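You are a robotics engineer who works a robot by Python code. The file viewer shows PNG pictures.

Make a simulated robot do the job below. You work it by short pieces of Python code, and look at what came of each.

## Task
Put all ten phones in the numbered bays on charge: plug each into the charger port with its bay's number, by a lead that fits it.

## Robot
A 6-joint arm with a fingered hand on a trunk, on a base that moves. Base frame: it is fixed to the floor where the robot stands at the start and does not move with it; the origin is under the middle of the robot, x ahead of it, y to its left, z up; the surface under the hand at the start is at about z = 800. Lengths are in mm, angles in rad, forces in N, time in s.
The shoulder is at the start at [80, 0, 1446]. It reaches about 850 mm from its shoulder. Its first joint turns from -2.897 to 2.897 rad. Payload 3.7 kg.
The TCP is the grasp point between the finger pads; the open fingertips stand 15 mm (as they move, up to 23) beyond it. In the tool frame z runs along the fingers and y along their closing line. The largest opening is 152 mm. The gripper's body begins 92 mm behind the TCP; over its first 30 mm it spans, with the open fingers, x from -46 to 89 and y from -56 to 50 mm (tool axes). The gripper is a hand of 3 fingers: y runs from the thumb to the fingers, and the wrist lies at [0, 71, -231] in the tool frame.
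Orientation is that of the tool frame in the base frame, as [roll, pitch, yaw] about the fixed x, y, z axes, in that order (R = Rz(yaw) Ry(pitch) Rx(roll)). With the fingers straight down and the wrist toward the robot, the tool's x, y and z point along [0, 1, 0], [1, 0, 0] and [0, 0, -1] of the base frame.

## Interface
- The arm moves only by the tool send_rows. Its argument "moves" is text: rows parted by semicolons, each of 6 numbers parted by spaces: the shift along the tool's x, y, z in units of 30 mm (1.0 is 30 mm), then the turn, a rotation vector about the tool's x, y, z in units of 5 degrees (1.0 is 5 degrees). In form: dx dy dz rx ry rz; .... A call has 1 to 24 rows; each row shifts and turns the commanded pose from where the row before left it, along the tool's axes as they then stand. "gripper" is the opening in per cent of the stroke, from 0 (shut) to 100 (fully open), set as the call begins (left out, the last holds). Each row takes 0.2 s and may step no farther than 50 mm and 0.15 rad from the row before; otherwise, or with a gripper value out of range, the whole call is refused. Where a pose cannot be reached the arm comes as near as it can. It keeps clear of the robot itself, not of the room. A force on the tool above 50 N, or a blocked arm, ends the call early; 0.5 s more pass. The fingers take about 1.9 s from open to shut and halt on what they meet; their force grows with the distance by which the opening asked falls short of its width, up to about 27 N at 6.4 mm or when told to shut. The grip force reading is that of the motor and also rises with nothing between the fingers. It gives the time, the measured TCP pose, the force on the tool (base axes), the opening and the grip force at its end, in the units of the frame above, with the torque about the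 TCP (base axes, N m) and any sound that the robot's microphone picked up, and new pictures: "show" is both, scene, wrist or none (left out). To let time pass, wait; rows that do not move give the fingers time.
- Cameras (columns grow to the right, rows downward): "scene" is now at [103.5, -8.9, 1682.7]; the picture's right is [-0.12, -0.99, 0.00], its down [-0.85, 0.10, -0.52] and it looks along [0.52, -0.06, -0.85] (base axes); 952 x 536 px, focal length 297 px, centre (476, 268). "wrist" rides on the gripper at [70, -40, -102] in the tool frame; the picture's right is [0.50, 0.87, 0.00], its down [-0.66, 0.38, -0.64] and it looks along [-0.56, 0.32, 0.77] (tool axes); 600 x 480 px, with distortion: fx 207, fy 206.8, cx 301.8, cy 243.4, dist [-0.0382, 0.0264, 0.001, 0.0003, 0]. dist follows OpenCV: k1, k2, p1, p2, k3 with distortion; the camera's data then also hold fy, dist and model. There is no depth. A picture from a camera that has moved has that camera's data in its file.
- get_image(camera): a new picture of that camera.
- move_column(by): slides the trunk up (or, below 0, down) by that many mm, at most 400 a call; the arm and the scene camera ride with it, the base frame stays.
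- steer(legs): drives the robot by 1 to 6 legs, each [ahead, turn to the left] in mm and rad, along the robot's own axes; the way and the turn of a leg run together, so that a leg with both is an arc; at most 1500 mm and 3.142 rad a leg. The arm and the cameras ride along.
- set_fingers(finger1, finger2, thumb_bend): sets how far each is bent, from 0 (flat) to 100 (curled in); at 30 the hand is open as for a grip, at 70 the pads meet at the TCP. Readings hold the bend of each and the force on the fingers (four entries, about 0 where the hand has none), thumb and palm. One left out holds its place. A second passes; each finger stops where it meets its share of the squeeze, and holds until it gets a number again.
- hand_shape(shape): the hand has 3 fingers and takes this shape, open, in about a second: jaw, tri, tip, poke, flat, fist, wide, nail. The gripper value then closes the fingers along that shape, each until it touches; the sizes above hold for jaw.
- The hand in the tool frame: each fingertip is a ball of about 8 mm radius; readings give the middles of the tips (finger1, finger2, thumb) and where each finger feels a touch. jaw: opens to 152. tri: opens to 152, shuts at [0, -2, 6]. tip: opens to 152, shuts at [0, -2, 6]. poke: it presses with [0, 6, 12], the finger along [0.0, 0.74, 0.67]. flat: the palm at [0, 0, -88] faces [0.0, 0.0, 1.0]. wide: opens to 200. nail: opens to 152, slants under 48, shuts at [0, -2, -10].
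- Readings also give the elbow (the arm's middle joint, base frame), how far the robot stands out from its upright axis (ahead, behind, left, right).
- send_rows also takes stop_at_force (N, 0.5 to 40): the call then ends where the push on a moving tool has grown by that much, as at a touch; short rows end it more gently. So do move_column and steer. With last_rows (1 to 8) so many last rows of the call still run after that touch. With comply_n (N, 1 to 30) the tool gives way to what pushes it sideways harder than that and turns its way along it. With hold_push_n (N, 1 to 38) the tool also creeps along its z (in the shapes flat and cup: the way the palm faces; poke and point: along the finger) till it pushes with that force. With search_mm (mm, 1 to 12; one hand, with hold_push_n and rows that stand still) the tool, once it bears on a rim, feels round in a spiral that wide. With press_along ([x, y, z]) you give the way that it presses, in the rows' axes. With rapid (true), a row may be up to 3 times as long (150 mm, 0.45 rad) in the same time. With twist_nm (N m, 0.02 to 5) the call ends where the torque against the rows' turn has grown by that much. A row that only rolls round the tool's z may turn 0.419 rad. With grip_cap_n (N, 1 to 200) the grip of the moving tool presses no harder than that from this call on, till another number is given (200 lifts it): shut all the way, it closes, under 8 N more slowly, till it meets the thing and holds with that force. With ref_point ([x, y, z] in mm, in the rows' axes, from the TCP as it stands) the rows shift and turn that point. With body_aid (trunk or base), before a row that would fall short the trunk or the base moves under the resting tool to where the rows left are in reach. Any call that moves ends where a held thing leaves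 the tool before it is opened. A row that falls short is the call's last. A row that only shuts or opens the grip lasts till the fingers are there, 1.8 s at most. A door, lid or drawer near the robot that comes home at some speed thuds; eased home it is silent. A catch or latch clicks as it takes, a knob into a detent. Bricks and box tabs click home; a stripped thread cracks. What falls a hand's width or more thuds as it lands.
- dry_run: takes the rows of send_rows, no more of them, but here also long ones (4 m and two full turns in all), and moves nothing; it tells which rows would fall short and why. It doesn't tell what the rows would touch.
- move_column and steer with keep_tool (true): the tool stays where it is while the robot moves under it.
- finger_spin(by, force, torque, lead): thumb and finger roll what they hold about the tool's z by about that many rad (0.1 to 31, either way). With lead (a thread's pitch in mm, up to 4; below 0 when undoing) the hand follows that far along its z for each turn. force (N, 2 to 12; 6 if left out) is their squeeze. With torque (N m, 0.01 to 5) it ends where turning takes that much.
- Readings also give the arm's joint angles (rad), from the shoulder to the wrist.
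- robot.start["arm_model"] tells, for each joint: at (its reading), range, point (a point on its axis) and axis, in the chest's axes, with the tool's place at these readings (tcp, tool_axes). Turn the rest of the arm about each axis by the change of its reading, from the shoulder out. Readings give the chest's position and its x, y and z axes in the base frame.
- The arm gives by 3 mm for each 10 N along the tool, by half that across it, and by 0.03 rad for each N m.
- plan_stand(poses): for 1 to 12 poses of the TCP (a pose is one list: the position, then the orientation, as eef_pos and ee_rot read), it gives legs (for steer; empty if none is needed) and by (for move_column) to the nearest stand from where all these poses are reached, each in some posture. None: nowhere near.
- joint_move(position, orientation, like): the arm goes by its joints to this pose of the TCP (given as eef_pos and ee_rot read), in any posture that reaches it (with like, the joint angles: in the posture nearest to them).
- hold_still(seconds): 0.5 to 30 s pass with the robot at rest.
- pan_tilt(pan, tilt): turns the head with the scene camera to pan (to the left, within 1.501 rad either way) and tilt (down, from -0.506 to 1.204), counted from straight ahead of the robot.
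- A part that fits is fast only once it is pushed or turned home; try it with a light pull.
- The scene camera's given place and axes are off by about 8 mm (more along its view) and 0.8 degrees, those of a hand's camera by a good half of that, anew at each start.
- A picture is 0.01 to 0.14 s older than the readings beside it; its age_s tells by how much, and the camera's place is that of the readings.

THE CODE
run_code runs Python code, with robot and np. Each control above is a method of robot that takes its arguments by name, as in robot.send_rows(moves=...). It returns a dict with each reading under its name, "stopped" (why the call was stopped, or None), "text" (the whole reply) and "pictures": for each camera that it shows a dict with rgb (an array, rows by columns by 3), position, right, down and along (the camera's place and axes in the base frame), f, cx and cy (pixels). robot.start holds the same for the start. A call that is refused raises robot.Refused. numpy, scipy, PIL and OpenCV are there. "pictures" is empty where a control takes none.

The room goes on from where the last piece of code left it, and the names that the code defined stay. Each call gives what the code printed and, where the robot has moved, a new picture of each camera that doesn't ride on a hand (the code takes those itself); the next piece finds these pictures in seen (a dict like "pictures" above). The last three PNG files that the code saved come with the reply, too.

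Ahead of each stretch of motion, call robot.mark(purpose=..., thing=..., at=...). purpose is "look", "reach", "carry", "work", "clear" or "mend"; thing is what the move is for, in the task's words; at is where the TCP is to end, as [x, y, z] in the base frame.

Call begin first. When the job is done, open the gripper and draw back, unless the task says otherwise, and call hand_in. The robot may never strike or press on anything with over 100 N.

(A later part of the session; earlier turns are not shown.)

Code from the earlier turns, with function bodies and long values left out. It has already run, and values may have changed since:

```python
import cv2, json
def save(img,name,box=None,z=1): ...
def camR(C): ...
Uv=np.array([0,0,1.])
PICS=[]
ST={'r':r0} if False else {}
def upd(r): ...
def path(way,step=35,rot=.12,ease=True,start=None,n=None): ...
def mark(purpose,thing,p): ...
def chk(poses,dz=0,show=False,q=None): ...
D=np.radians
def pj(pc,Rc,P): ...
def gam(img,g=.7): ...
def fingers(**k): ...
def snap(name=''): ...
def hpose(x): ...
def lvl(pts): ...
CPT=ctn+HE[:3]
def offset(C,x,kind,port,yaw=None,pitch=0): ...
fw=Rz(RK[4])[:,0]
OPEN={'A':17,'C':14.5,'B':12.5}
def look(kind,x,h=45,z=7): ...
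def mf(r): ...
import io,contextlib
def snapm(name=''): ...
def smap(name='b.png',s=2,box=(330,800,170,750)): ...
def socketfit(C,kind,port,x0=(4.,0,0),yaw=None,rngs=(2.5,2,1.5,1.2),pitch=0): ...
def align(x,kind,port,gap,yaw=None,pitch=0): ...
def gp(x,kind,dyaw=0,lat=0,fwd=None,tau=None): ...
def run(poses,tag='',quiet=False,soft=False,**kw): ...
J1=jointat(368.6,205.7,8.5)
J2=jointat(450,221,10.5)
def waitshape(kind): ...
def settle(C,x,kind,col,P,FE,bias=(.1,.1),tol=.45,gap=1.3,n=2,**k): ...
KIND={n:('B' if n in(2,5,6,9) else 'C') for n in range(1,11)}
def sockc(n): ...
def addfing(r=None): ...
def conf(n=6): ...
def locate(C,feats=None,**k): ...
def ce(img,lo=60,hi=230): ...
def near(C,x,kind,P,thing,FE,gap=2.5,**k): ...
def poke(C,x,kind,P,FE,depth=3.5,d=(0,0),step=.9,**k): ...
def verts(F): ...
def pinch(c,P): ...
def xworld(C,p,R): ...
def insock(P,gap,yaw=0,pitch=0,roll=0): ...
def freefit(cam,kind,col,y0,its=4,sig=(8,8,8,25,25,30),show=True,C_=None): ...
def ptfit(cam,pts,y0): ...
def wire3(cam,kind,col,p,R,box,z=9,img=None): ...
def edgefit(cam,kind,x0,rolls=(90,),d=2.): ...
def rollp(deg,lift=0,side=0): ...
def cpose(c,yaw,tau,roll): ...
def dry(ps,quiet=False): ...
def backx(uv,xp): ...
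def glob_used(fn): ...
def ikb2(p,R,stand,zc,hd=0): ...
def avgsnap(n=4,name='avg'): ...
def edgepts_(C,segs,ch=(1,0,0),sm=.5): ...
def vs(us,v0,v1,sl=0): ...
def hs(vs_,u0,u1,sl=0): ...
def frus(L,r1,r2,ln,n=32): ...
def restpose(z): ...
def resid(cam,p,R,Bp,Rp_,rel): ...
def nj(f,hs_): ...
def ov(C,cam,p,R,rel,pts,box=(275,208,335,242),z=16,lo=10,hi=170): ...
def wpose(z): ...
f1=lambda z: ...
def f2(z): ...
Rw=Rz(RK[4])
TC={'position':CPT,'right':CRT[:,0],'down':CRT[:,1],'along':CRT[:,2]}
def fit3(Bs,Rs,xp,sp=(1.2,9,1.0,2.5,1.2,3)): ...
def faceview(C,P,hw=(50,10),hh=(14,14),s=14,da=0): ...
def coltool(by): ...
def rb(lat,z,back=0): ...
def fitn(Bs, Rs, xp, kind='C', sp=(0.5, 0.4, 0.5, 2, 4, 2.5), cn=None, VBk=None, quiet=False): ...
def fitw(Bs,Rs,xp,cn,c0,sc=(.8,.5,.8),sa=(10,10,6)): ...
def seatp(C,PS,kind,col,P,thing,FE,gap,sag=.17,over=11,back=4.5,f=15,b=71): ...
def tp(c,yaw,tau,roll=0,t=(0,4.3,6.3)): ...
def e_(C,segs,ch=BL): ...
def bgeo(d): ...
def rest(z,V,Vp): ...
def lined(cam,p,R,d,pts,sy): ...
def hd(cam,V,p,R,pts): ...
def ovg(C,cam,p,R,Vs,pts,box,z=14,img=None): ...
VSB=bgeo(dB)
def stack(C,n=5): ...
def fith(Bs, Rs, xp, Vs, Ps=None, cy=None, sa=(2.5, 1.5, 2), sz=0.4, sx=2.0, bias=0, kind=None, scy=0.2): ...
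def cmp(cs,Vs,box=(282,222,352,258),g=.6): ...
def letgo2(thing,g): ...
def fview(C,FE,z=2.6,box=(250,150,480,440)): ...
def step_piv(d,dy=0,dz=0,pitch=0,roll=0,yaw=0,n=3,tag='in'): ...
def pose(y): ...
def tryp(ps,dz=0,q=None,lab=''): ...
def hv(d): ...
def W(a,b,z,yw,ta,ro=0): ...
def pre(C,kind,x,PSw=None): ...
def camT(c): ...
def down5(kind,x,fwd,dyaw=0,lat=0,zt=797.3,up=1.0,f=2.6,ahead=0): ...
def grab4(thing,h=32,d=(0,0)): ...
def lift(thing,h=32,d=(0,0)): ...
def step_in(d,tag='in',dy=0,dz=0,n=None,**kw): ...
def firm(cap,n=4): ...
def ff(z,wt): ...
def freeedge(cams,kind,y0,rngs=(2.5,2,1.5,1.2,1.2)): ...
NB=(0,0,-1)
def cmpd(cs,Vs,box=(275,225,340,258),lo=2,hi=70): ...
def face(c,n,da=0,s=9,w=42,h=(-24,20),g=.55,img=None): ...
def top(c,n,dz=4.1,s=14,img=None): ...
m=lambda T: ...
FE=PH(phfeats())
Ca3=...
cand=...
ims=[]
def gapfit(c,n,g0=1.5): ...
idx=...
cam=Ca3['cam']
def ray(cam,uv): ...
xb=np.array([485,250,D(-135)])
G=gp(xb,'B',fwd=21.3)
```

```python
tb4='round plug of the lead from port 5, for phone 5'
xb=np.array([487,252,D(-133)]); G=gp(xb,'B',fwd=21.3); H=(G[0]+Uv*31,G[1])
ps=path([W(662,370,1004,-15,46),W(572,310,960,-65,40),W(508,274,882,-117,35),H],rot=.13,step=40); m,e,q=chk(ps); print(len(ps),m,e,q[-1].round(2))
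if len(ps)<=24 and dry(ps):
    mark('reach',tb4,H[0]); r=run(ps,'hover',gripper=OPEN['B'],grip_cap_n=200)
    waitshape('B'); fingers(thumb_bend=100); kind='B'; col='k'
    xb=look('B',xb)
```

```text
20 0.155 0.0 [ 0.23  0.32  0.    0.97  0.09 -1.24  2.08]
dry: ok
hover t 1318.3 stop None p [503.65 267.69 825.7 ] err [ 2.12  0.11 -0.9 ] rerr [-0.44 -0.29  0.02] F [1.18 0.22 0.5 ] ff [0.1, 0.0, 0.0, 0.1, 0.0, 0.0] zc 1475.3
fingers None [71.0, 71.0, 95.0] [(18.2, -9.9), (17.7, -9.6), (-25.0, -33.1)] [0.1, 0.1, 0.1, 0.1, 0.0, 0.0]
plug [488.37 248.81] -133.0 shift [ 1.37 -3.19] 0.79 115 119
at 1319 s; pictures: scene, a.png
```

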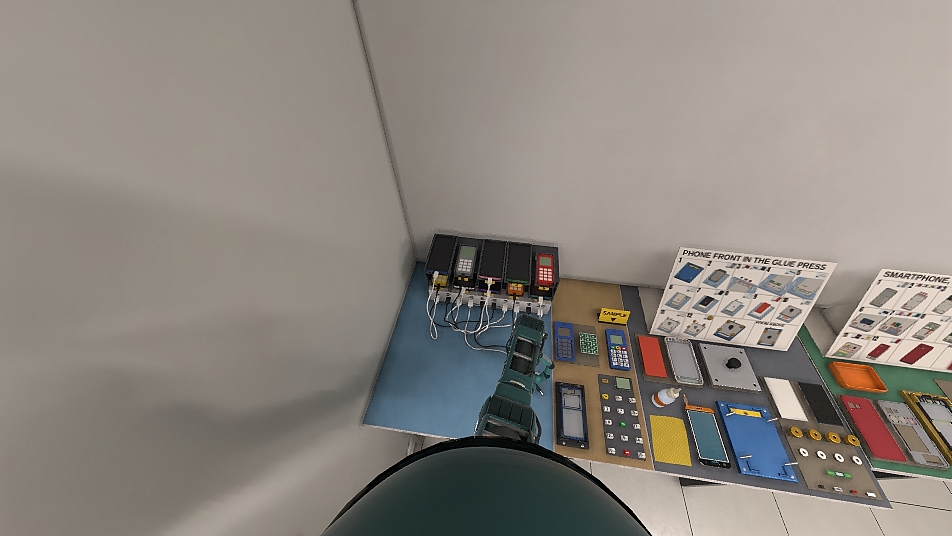

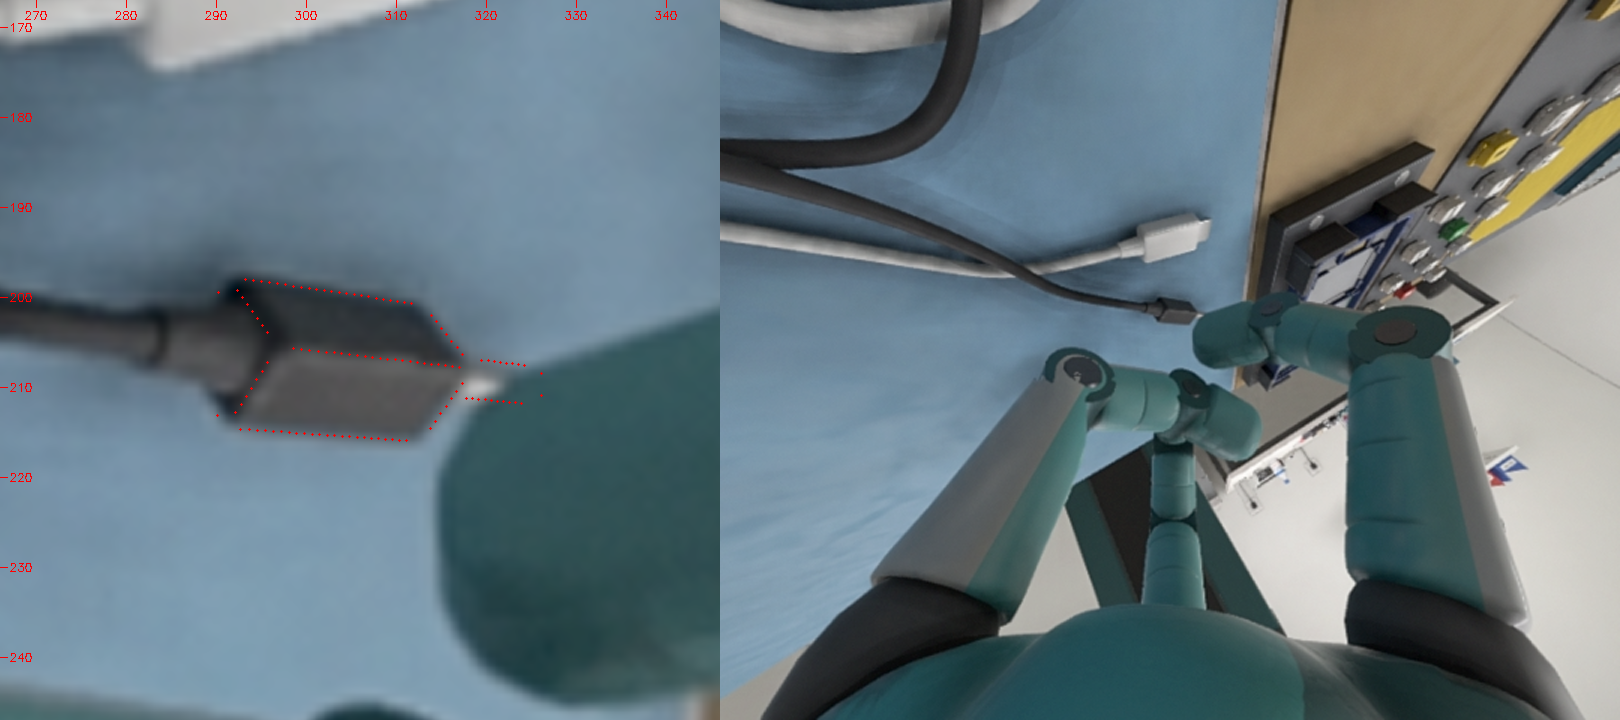

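```python
C=[c for c in PICS if c['name']=='hover'][-1]; yb,PSb=edgefit(C['cam'],'B',xb,rolls=(0,),d=1.)
xb=np.r_[(yb[:2]+xb[:2])/2,(yb[2]+xb[2])/2]
G=gp(xb,'B',fwd=21.); mark('reach',tb4,G[0])
Cpre=down5('B',xb,21.,zt=798.5,up=1.3)
xpre=pre(Cpre,'B',xb); print(ST['r']['bend'])
```

```text
[(np.float64(85.6), [489.6, 249.2, -131.9, -2.2, 0.4]), (np.float64(85.6), [489.6, 249.2, -131.9, -2.2, 0.4]), (np.float64(85.5), [488.7, 249.1, -135.7, 2.4, 0.9])]
{'a touch in row 4; it went on from row 8': ''}
touch t 1322.7 stop None p [501.56 264.5  799.8 ] err [-1.61 -0.01  5.2 ] rerr [-0.17 -0.    0.19] F [0.32 0.26 0.  ] ff [0.0, 0.0, 0.1, 0.0, 0.1, 0.0] zc 1476.7
z 799.7 [0.0, 0.0] [] [array([ 3.4, 15.5, 13.4]), array([  3. , -15.2,  12.8])]
xpre [20.98  2.    5.93 -0.18 -4.11 -0.06]
[71.0, 71.0, 100.0]
at 1323 s; pictures: scene, b.png, a.png
```

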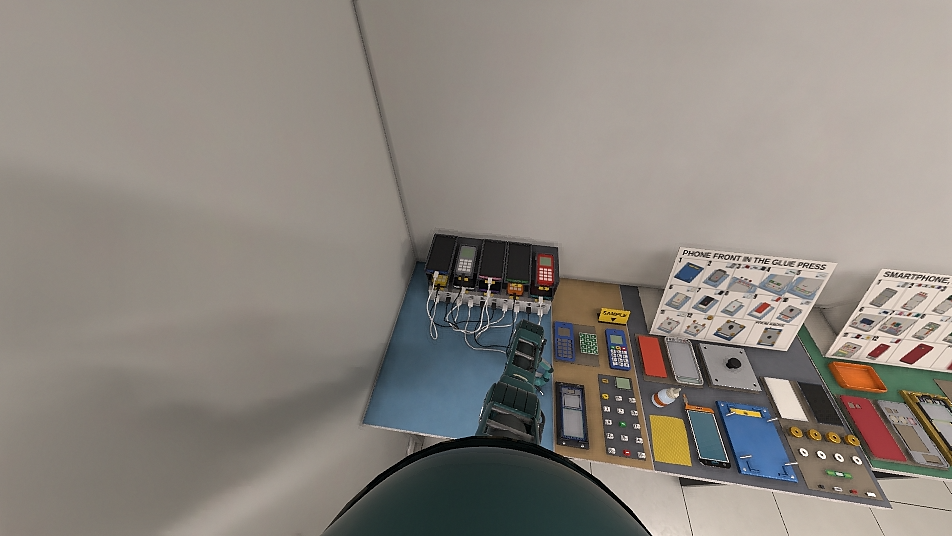

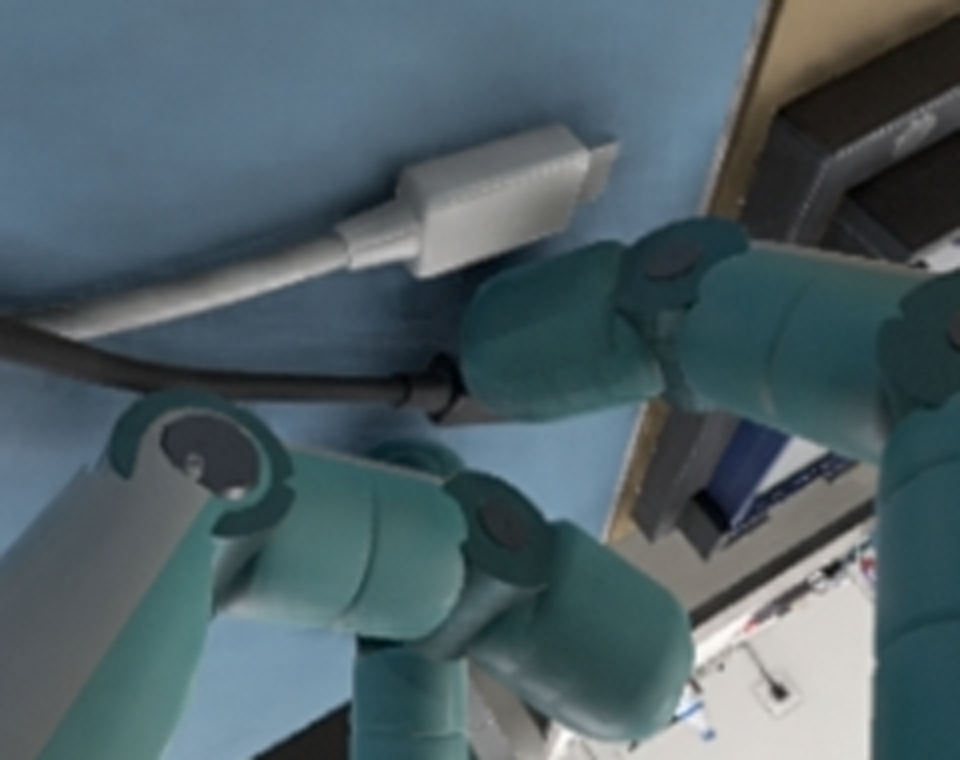

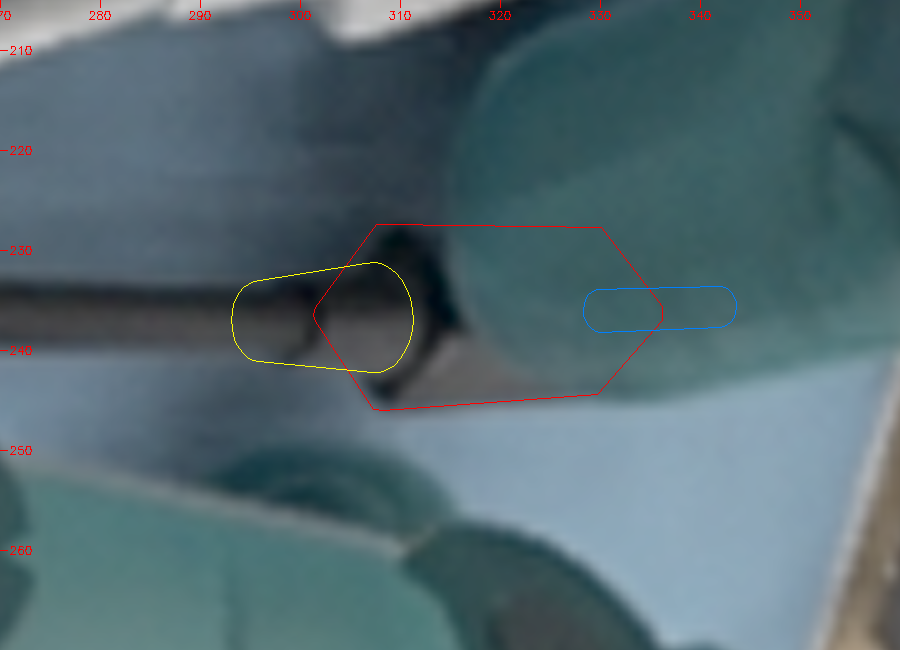

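```python
r=fingers(finger1=100,finger2=100)
print(lvl(r['fingertips'][:2]),lvl([q for q in r['touch'][:2] if q is not None]),mf(r))
C=snapm('closed'); Cc=stack(C,4)
xx=np.array([21.,0,6.,0,-4,0])
save(ovg(Cc,TC,*hpose(xx),VSB,[],np.array([275,222,340,260]),z=15,img=ce(Cc['rgb'],0,130)),'a.png')
```

```text
fingers None [73.0, 74.0, 100.0] [(13.0, -11.7), (12.9, -11.3), (-28.8, -41.6)] [14.1, 14.1, 0.0, 0.0, 0.1, 0.0]
[array([ 0.6, 10.7, 13.8]), array([ -0.2, -11.2,  12.9])] [array([4. , 4.9, 7.6]), array([ 3.7, -3.4,  8. ])] [-0.04  0.13  0.38]
noise 4.902526204789257
at 1324 s; pictures: scene, a.png
```

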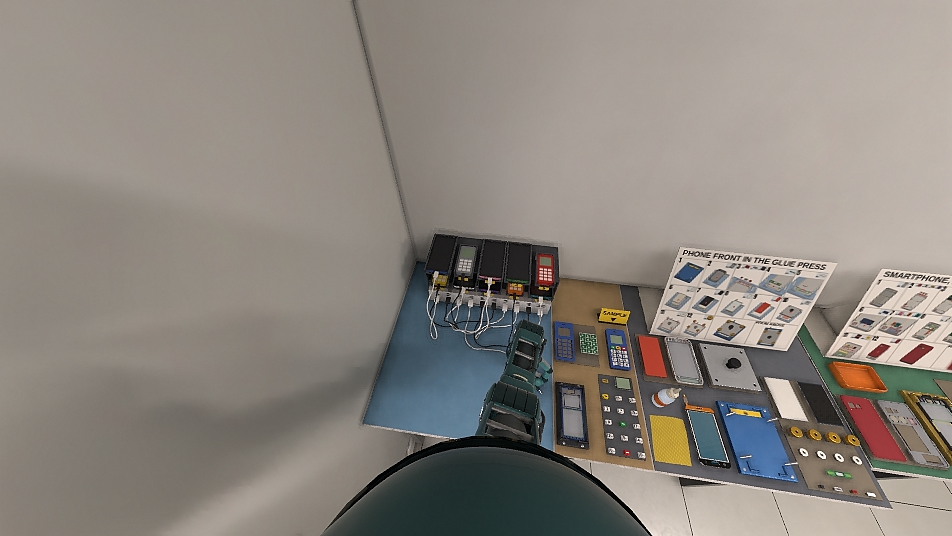

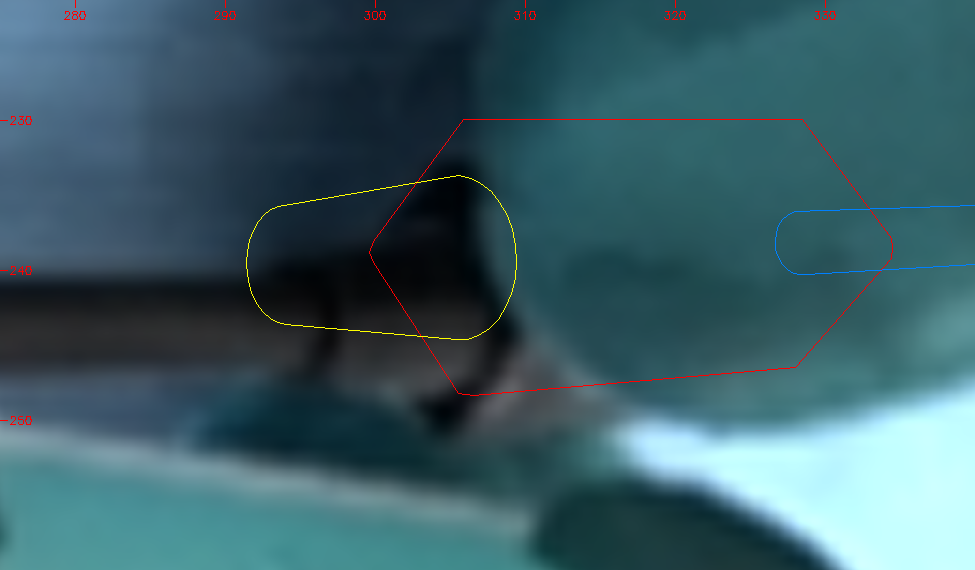

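```python
C=lift(tb4,d=(7,7)); Cs=stack(C,8); print(conf(),ST['r']['bend'])
xx=np.array([19.,0.3,7.2,0,-7,0])
save(np.vstack([ovg(c,TC,*hpose(xx),VSB,[],np.array([275,225,335,258]),z=16,img=ce(c['rgb'],0,150)) for c in (Cc,Cs)]),'a.png')
```

```text
lift t 1325.4 stop None p [508.23 270.35 832.5 ] err [-1.94 -1.17  5.9 ] rerr [-0.09  0.08  0.25] F [-0.45 -0.41  0.3 ] ff [13.8, 13.8, 0.0, 0.1, 0.0, 0.0] zc 1476.7
[array([ 0. , 10.9, 14. ]), array([ -0.2, -11.2,  12.9])] [array([3.1, 4.6, 8.1]), array([ 2.4, -3.6,  8.6])]
noise 1.8442116548989127
(array([3.3 , 0.21, 8.07]), np.float64(0.165)) [74.0, 74.0, 100.0]
at 1325 s; pictures: scene, a.png
```

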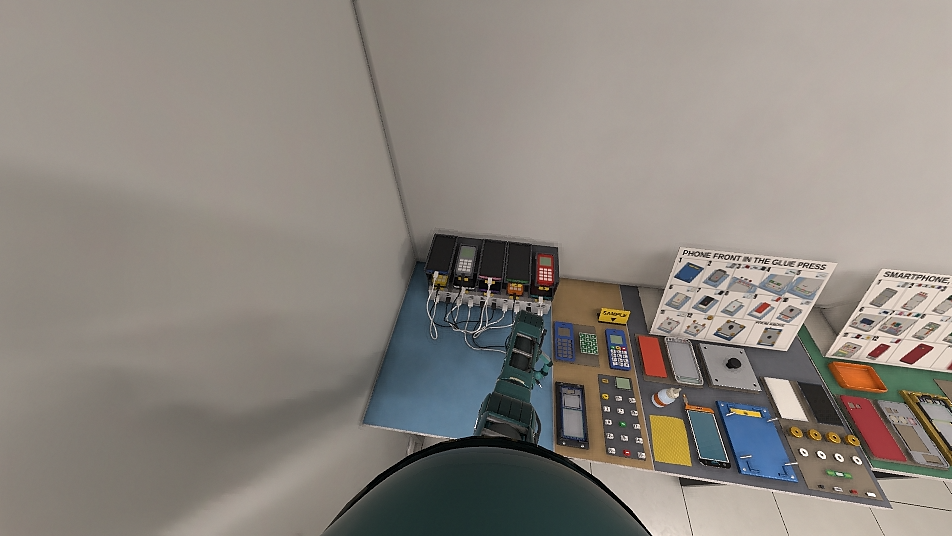

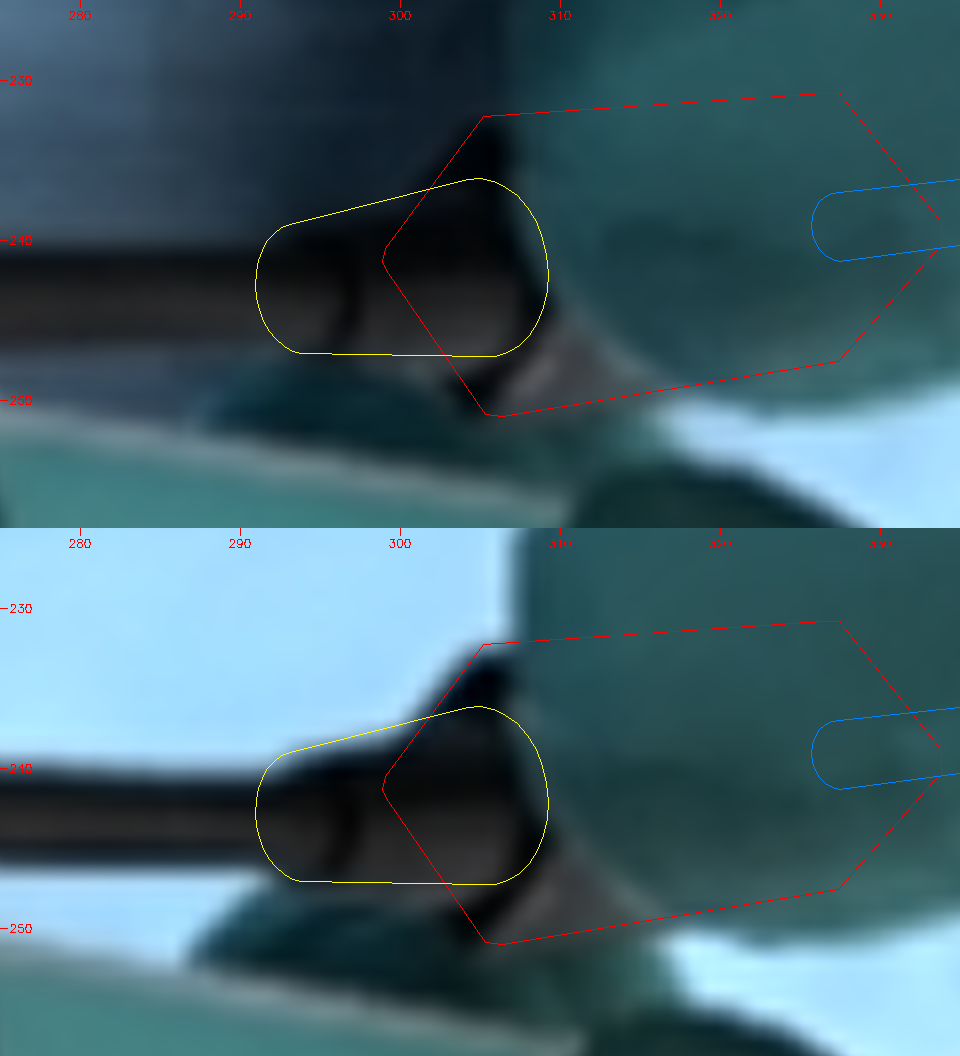

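```python
Cs=stack(C,10)
Bs=np.r_[e_(Cs,vs([317.5],253,248),NB),e_(Cs,hs([234.5,236,237.3],298,306),NB),e_(Cs,vs([305.5],230,236),NB),e_(Cs,vs([305],254,249),(0,-1,0)),e_(Cs,hs([249.6],300,306),(0,-1,0))]
Rs=np.r_[e_(Cs,vs([294,296,298],236,242),NB)]
Ks=np.r_[e_(Cs,vs([284,288,290],237,243),NB),e_(Cs,vs([284,288,290],250,244),NB)]
print(Bs,Rs,Ks)
xp0=np.array([18.5,.2,8.,0,-5,0])
x=fith(Bs,Rs,xp0,VSB,sa=(1.5,4,5),bias=-.15,sz=.8)
save(ovg(Cs,TC,*hpose(x),VSB,np.r_[Bs,Rs,Ks],np.array([275,225,335,258]),z=16,img=ce(Cs['rgb'],0,200)),'a.png')
p_,R_=hpose(x); print(pj(TC['position'],camR(TC),np.array([p_-R_[:,0]*s for s in (29,33,37)])))
```

```text
noise 1.1336139443379538
[[317.5 250.3]
 [302.8 234.5]
 [301.6 236. ]
 [300.5 237.3]
 [305.5 232.6]
 [305.  250.5]
 [303.  249.6]] [[294.  239.2]
 [296.  238.7]
 [298.  238.4]] [[284.  240.2]
 [288.  240.4]
 [290.  240.3]
 [284.  246.4]
 [288.  246.4]
 [290.  246.3]]
[17.79  0.22  7.86 -0.13 -6.46 -2.   -0.16] tip [31.7   0.19  6.28] [0.37 0.74 0.8 ] was [32.45  0.2   6.78] [ 0.6 -0.1  0.1  0.3  0.2 -1.  -0.  -0.1 -0.1 -0.3] [ 0.4  0.  -0.2 -0.1 -0.4 -0.4 -0.1]
[[293.84 243.37]
 [288.34 243.95]
 [282.55 244.55]]
at 1325 s; pictures: a.png
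```

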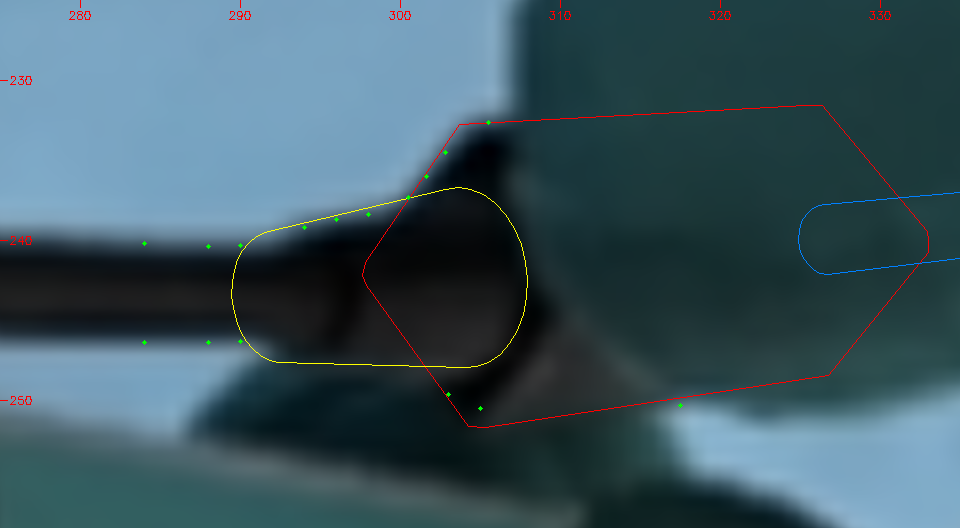

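```python
x=np.array([17.8,.2,8.1,0,-5.4,0]); xl=x.copy(); Cl=Cs; P=sockc(5)
T=align(x,'B',P,15); print(T[0],P)
ps=path([W(524,284,880,-100,36),W(565,274,935,-50,39),W(636,265,972,-12,42),T],step=32,rot=.125)
print(len(ps),chk(ps)[:2])
if len(ps)<=24 and dry(ps):
    mark('carry',tb4,T[0]); r=run(ps,'carry'); addfing(r)
    print(r['bend'],lvl(r['fingertips'][:2]),lvl(r['touch'][:2]))
    C=snap('front5'); locate(C,FE); offset(C,x,'B',P)
    Cs=stack(C,8)
    save(np.vstack([ovg(c,TC,*hpose(x),VSB,[],np.array([275,225,335,258]),z=16,img=ce(c['rgb'],0,170)) for c in (Cl,Cs)]),'a.png'); save(gam(Cs['rgb'],.8),'b.png',z=2)
```

```text
[700.42 264.45 970.11] [746.38 264.2  979.85]
21 (np.float64(0.199), np.float64(0.0))
dry: ok
carry t 1330.2 stop None p [698.37 264.69 975.4 ] err [-2.05  0.24  5.29] rerr [ 0.06 -0.16  0.1 ] F [-0.37 -0.97  0.3 ] ff [14.2, 14.1, 0.0, 0.0, 0.0, 0.1] zc 1476.4
[74.0, 74.0, 100.0] [array([ 0. , 10.9, 14. ]), array([ -0.2, -11.2,  12.9])] [array([3.2, 5.7, 8.3]), array([ 2.7, -4.9,  8.6])]
locate2 [-0.25  0.4   1.16  0.04  0.09  0.07] sd [0.16 0.07 0.08] med 0.29 [('L4', 36), ('S4', 20), ('L5', 8), ('L9', 29), ('L10', 19), ('D7', 31), ('D8', 54), ('D9', 52), ('D10', 75)]
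tip-port (fwd,left,up) [-16.84   0.64   4.61] angle (roll,-pitch,yaw) [ 0.08 -0.05  0.13]
noise 1.5924708448144813
at 1330 s; pictures: scene, a.png, b.png
```

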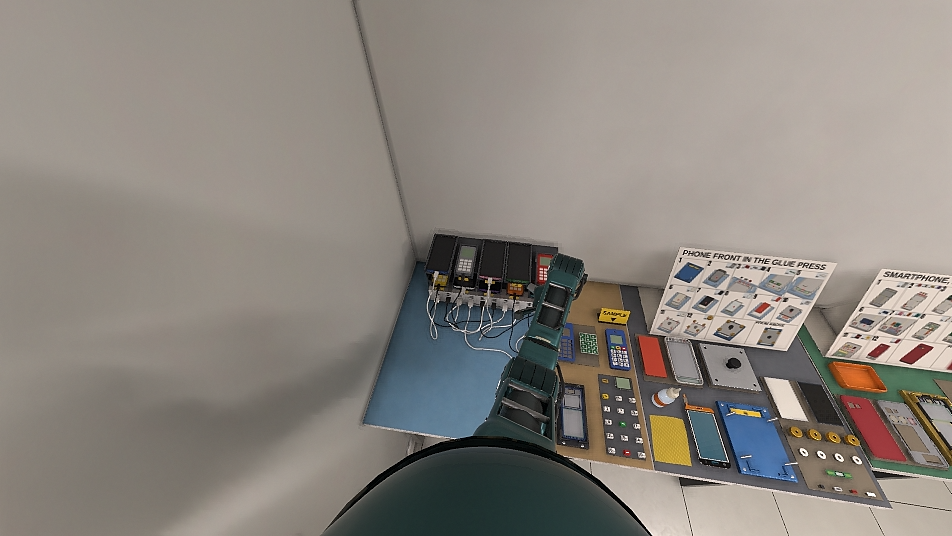

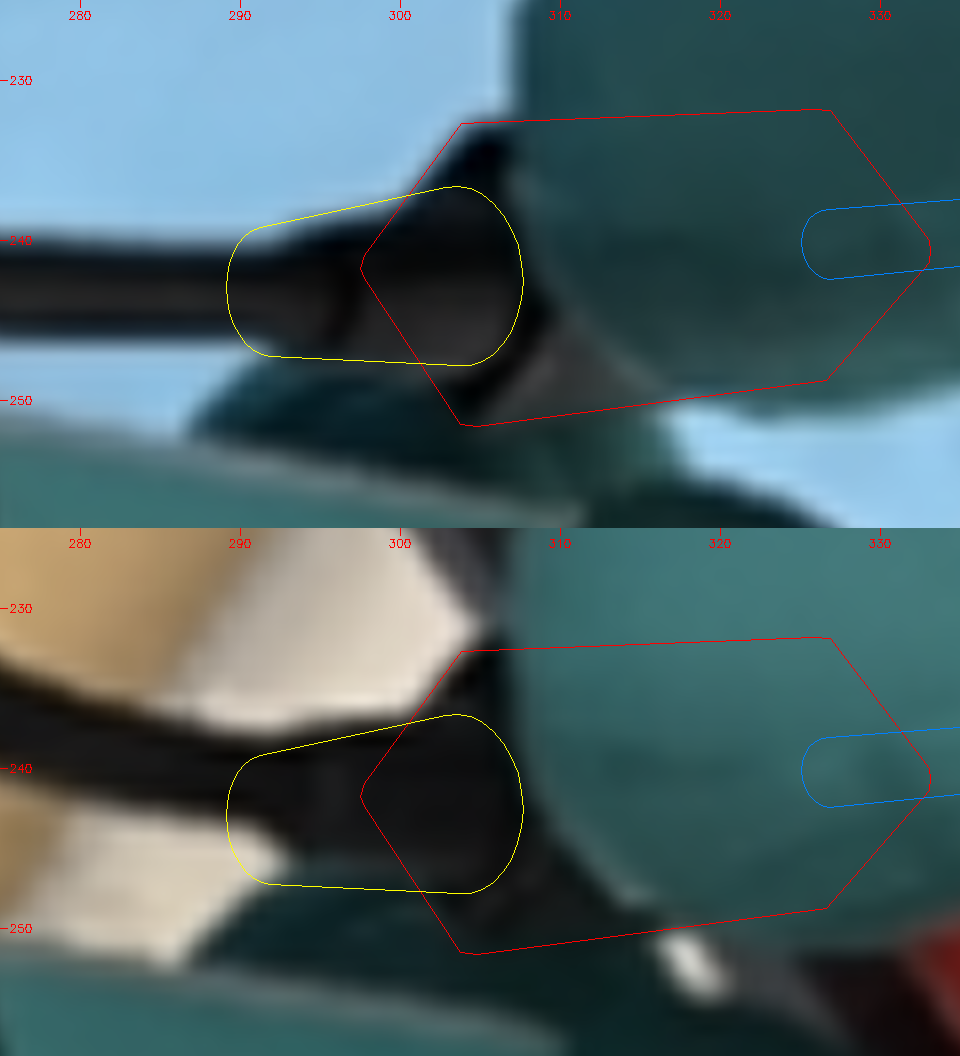

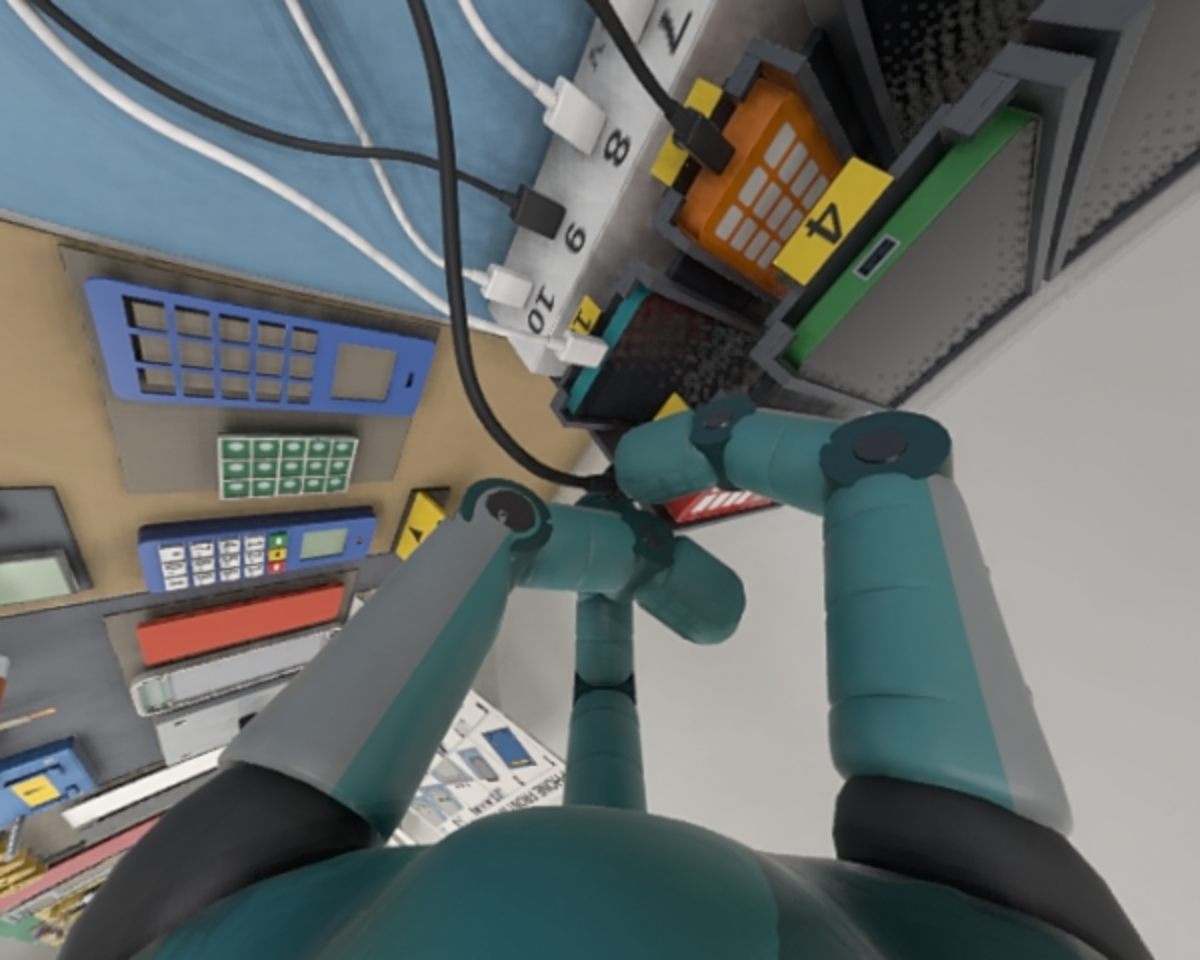

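```python
Cs=stack(C,10); cam=C['cam']; img=Cs['rgb'].astype(float)
from scipy.ndimage import map_coordinates
pts=np.array([(290,240.5),(280,238.8),(268,233),(256,224),(245,211),(236,193),(231,170),(226,135),(223,100),(219,55),(212,15)])
K=np.array([[207,0,301.8],[0,206.8,243.4],[0,0,1]]); ds=np.array([-0.0382,0.0264,0.001,0.0003,0])
out=[]
for i,q in enumerate(pts):
    t=pts[min(i+1,len(pts)-1)]-pts[max(i-1,0)]; t/=np.linalg.norm(t); n=np.array([-t[1],t[0]])
    s=np.linspace(-9,9,181); pr=map_coordinates(img.mean(2)**2.2,[q[1]+n[1]*s,q[0]+n[0]*s],order=1)**(1/2.2)
    g=np.gradient(pr); a=s[np.argmin(g[:90])]; b=s[90+np.argmax(g[90:])]
    d1=ray(cam,q+n*a); d2=ray(cam,q+n*b); d1/=np.linalg.norm(d1); d2/=np.linalg.norm(d2); ang=np.arccos(d1@d2); dm=(d1+d2)/2
    out.append((ang,dm))
d0=np.linalg.norm((C['T'][0]+C['T'][1]@(hpose(x)[0]-hpose(x)[1][:,0]*32))-cam['position']); dia=out[0][0]*d0; print(d0,dia)
for ang,dm in out: print((cam['position']+dm*dia/ang).round(0),round(dia/ang))
r=upd(robot.hold_still(seconds=.5)); print(mf(r))
```

```text
noise 2.849141781414812
110.23761492385529 2.7675211941998996
[684. 267. 983.] 110
[676. 268. 983.] 105
[666. 273. 984.] 95
[664. 272. 977.] 98
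[659. 275. 971.] 97
[649. 288. 976.] 82
[649. 291. 966.] 88
[650. 299. 953.] 97
[650. 308. 942.] 104
[649. 319. 931.] 112
[643. 328. 933.] 107
[ 0.02  0.11 -0.15]
at 1331 s; pictures: scene
```

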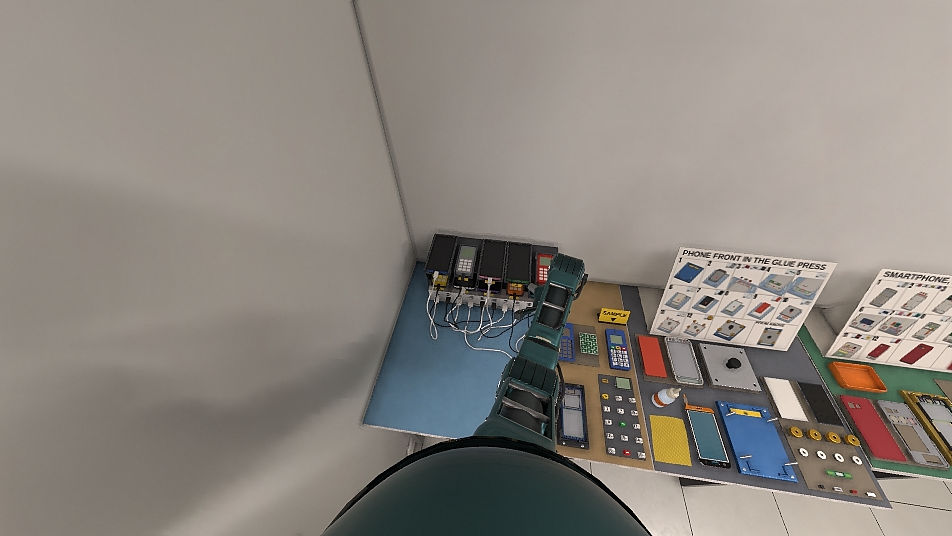

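```python
G_=(0,-1,0)
Bs=np.r_[e_(Cs,hs([233,234.5,235.8],298,307),G_),e_(Cs,vs([317.5],253,248),(-1,0,0))]
Rs=np.r_[e_(Cs,vs([293,295,297,299],234,241),G_),e_(Cs,vs([292.3],247,242),G_)]
print(Bs,Rs)
xq=xl.copy(); xq[3]=-1.8; xq[4]=-1.5; xq[1]=-.2; xq[2]=9.1
x=fith(Bs,Rs,xq,VSB,sa=(1.5,3,4),bias=-.2,sz=.3,sx=.5,scy=.25)
save(ovg(Cs,TC,*hpose(x),VSB,np.r_[Bs,Rs],np.array([275,225,335,258]),z=16,img=ce(Cs['rgb'],0,170)),'a.png')
p_,R_=hpose(x); print(pj(TC['position'],camR(TC),np.array([p_-R_[:,0]*s for s in (29,31,33)])),conf())
```

```text
[[303.6 233. ]
 [302.3 234.5]
 [301.4 235.8]
 [317.5 250.4]] [[293.  237.6]
 [295.  237. ]
 [297.  236.7]
 [299.  236.6]
 [292.3 244.7]]
[17.74 -0.41  9.08 -2.21 -1.56 -0.7  -0.33] tip [31.72 -0.95  8.7 ] [0.3  0.71 0.76] was [31.79 -0.64  8.73] [-0.   0.1  0.   0.1 -0.4 -0.   0.1 -0.  -0.3] [ 0.1  0.2  0.  -0.3 -0.  -0.2 -0.9]
[[292.96 241.13]
 [290.16 241.05]
 [287.3  240.98]] (array([3.18, 0.18, 8.2 ]), np.float64(0.13472193585307482))
at 1331 s; pictures: a.png
```

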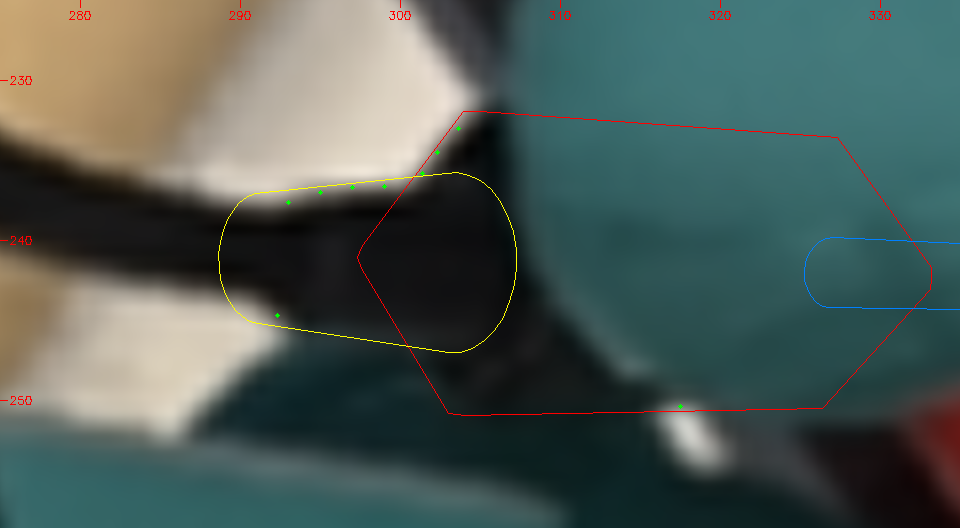

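```python
x[5]=0
T2=align(x,'B',P,2.5); T3=align(x,'B',P,-21)
m=lambda T: (lambda o:(round(float(o[0]),2),round(o[2][-1][3],2),round(o[2][-1][5],2)))(chk([T2,T]))
print(m(T2),m(T3),m((T2[0]+[5,0,29],T2[1])))
C=near(C,x,'B',P,tb4,FE)
C,ok=settle(C,x,'B','k',P,FE,n=1,gap=1.5,tol=.9,bias=(0,.2)); print(ok,mf(ST['r']))
C1=stack(C,8); cmpd((Cs,C1),VSB,hi=150)
```

```text
(0.24, np.float64(0.99), np.float64(-1.77)) (0.24, np.float64(0.77), np.float64(-1.67)) (0.14, np.float64(1.07), np.float64(-1.86))
locate2 [ 0.13  0.61 -0.01  0.12  0.07  0.06] sd [0.15 0.07 0.08] med 0.3 [('L4', 36), ('S4', 20), ('L9', 27), ('L10', 21), ('D7', 32), ('D8', 54), ('D9', 52), ('D10', 61)]
tip-port (fwd,left,up) [-2.68 -0.65  0.55] angle (roll,-pitch,yaw) [0.1  0.06 0.11]
True [ 0.69 -0.41  0.  ]
noise 5.583757515660328
at 1332 s; pictures: scene, a.png
```

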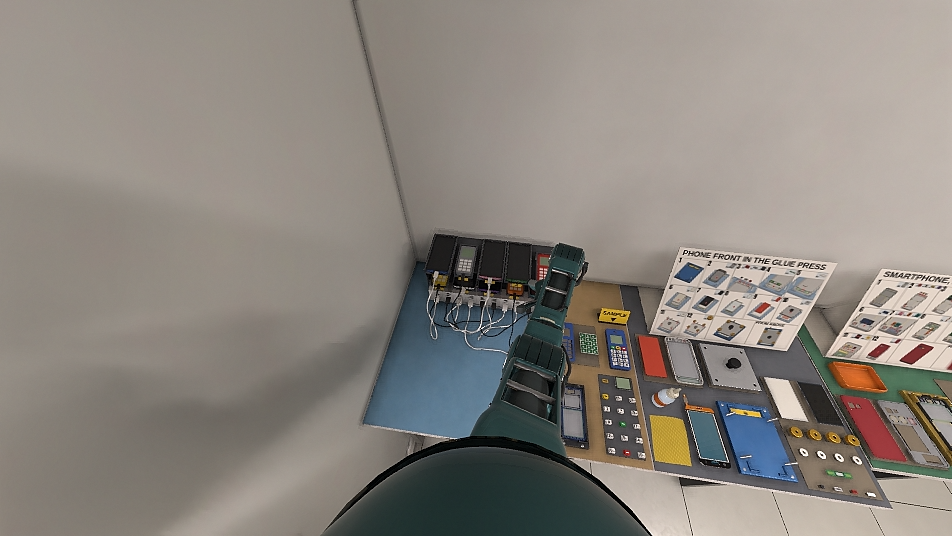

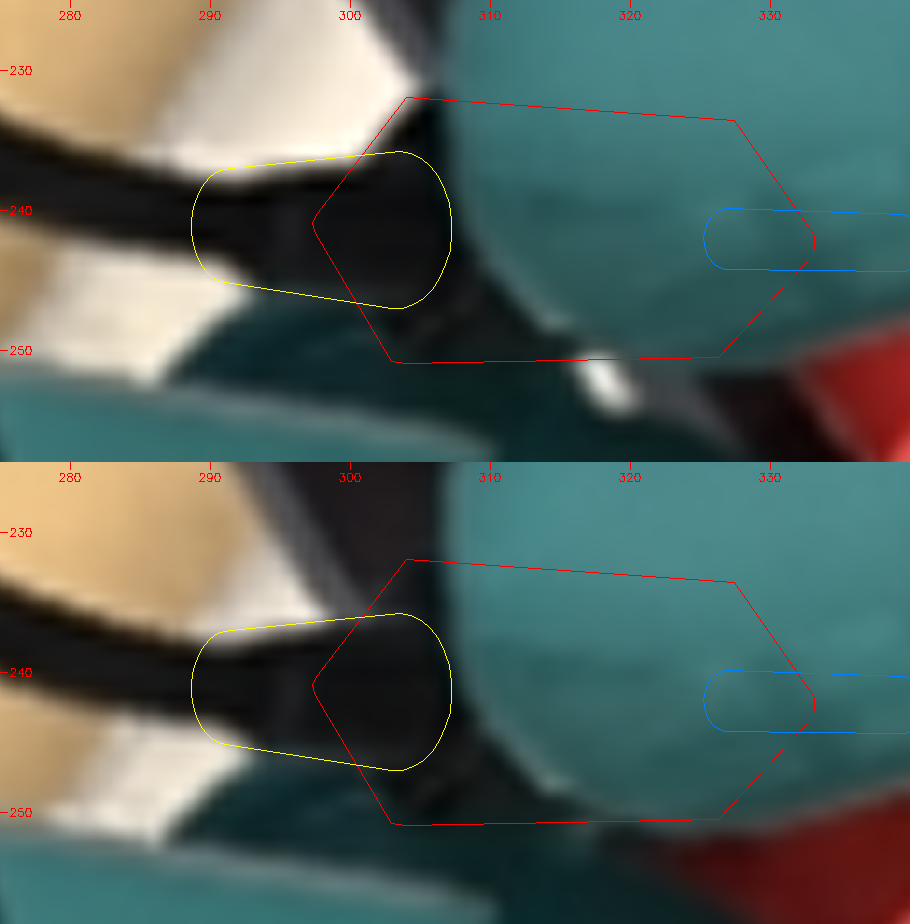

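```python
C=poke(C,x,'B',P,FE,depth=4.0,d=(.45,-.3))
C2=stack(C,8); cmpd((C1,C2),VSB,hi=150)
```

```text
F [-1.87  0.1   0.18] T [ 0.01 -0.03  0.  ] acts at y,z [ 0. 18.]
None
locate2 [ 0.65 -0.03  0.66  0.08  0.13  0.08] sd [0.13 0.06 0.08] med 0.33 [('L4', 36), ('S4', 20), ('L5', 9), ('L9', 27), ('L10', 21), ('D7', 20), ('D8', 54), ('D9', 52), ('D10', 60)]
tip-port (fwd,left,up) [ 4.43 -0.5   0.23] angle (roll,-pitch,yaw) [0.1  0.07 0.06]
touch [array([2.6, 4.9, 8.3]), array([ 3.6, -4.2,  8.6])] tips [array([ 0. , 10.9, 14. ]), array([ -0.2, -11.2,  12.9])] [14.9, 14.9]
noise 2.933678048394604
at 1334 s; pictures: scene, a.png
```

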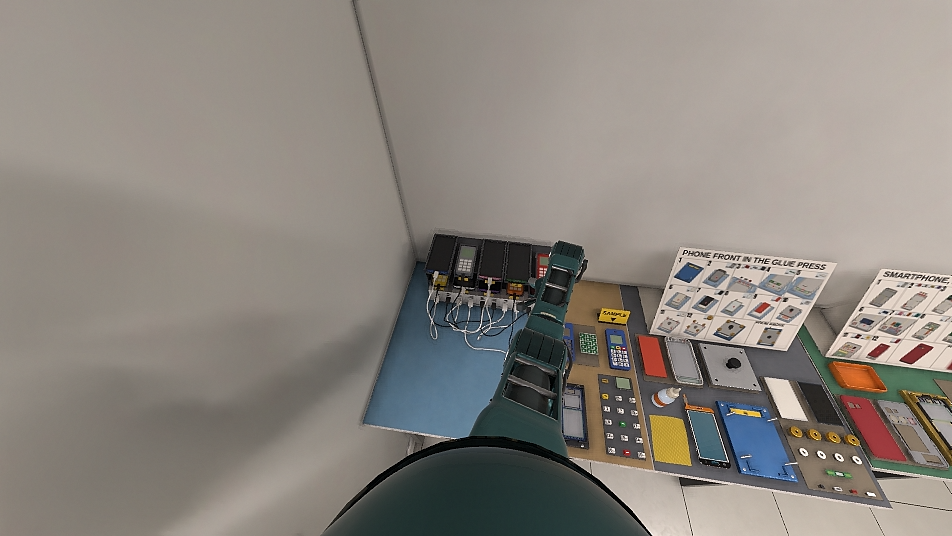

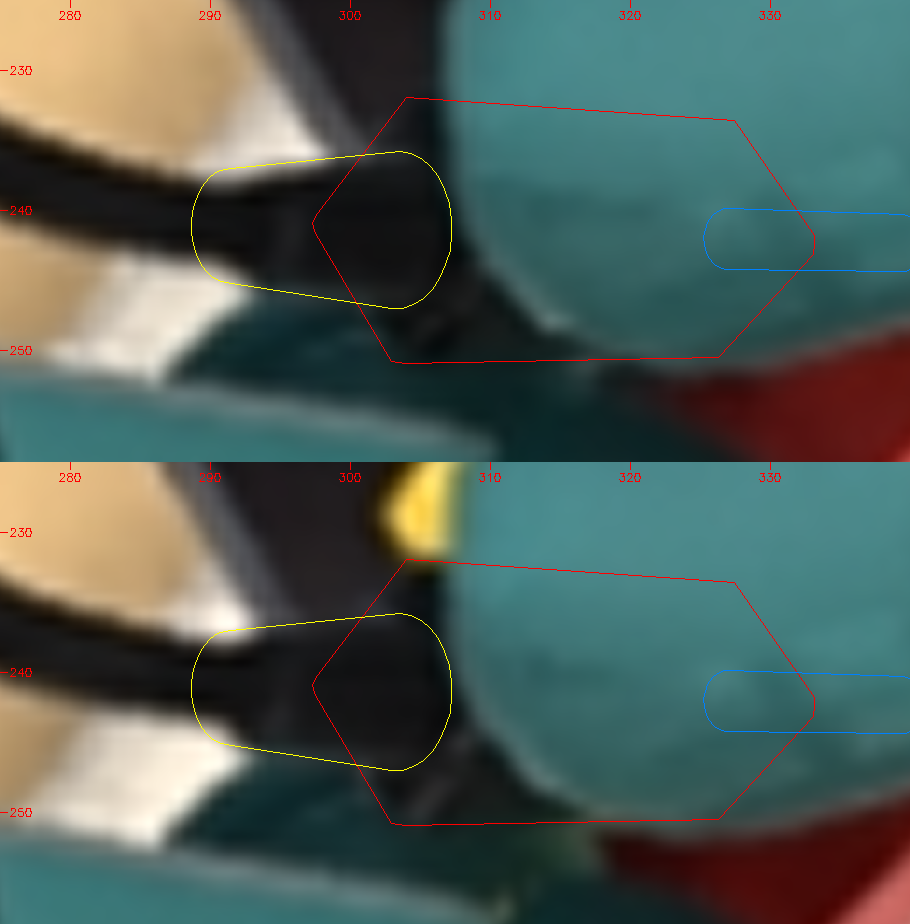

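```python
C=step_in(8.,dz=.3,n=6)
C3=stack(C,6); cmpd((C2,C3),VSB,hi=150)
Tt=C['T']
for j in (J1,J2): print((Rw.T@(Tt[0]+Tt[1]@j-P)).round(1))
```

```text
F [-6.4   0.99  0.09] T [-0.   -0.04  0.02] acts at y,z [3. 6.]
None [17.8, 17.2] [74.0, 74.0] [array([3. , 5. , 8.9]), array([ 2.9, -4. ,  8.2])] [array([ 0. , 10.9, 14. ]), array([ -0.2, -11.2,  12.9])]
tip-port (fwd,left,up) [ 9.98 -0.73 -0.11] angle (roll,-pitch,yaw) [0.11 0.22 0.14]
noise 3.7933302676770166
[-15.5  34.5  17.3]
[-22.9  50.9  47. ]
at 1336 s; pictures: scene, a.png
```

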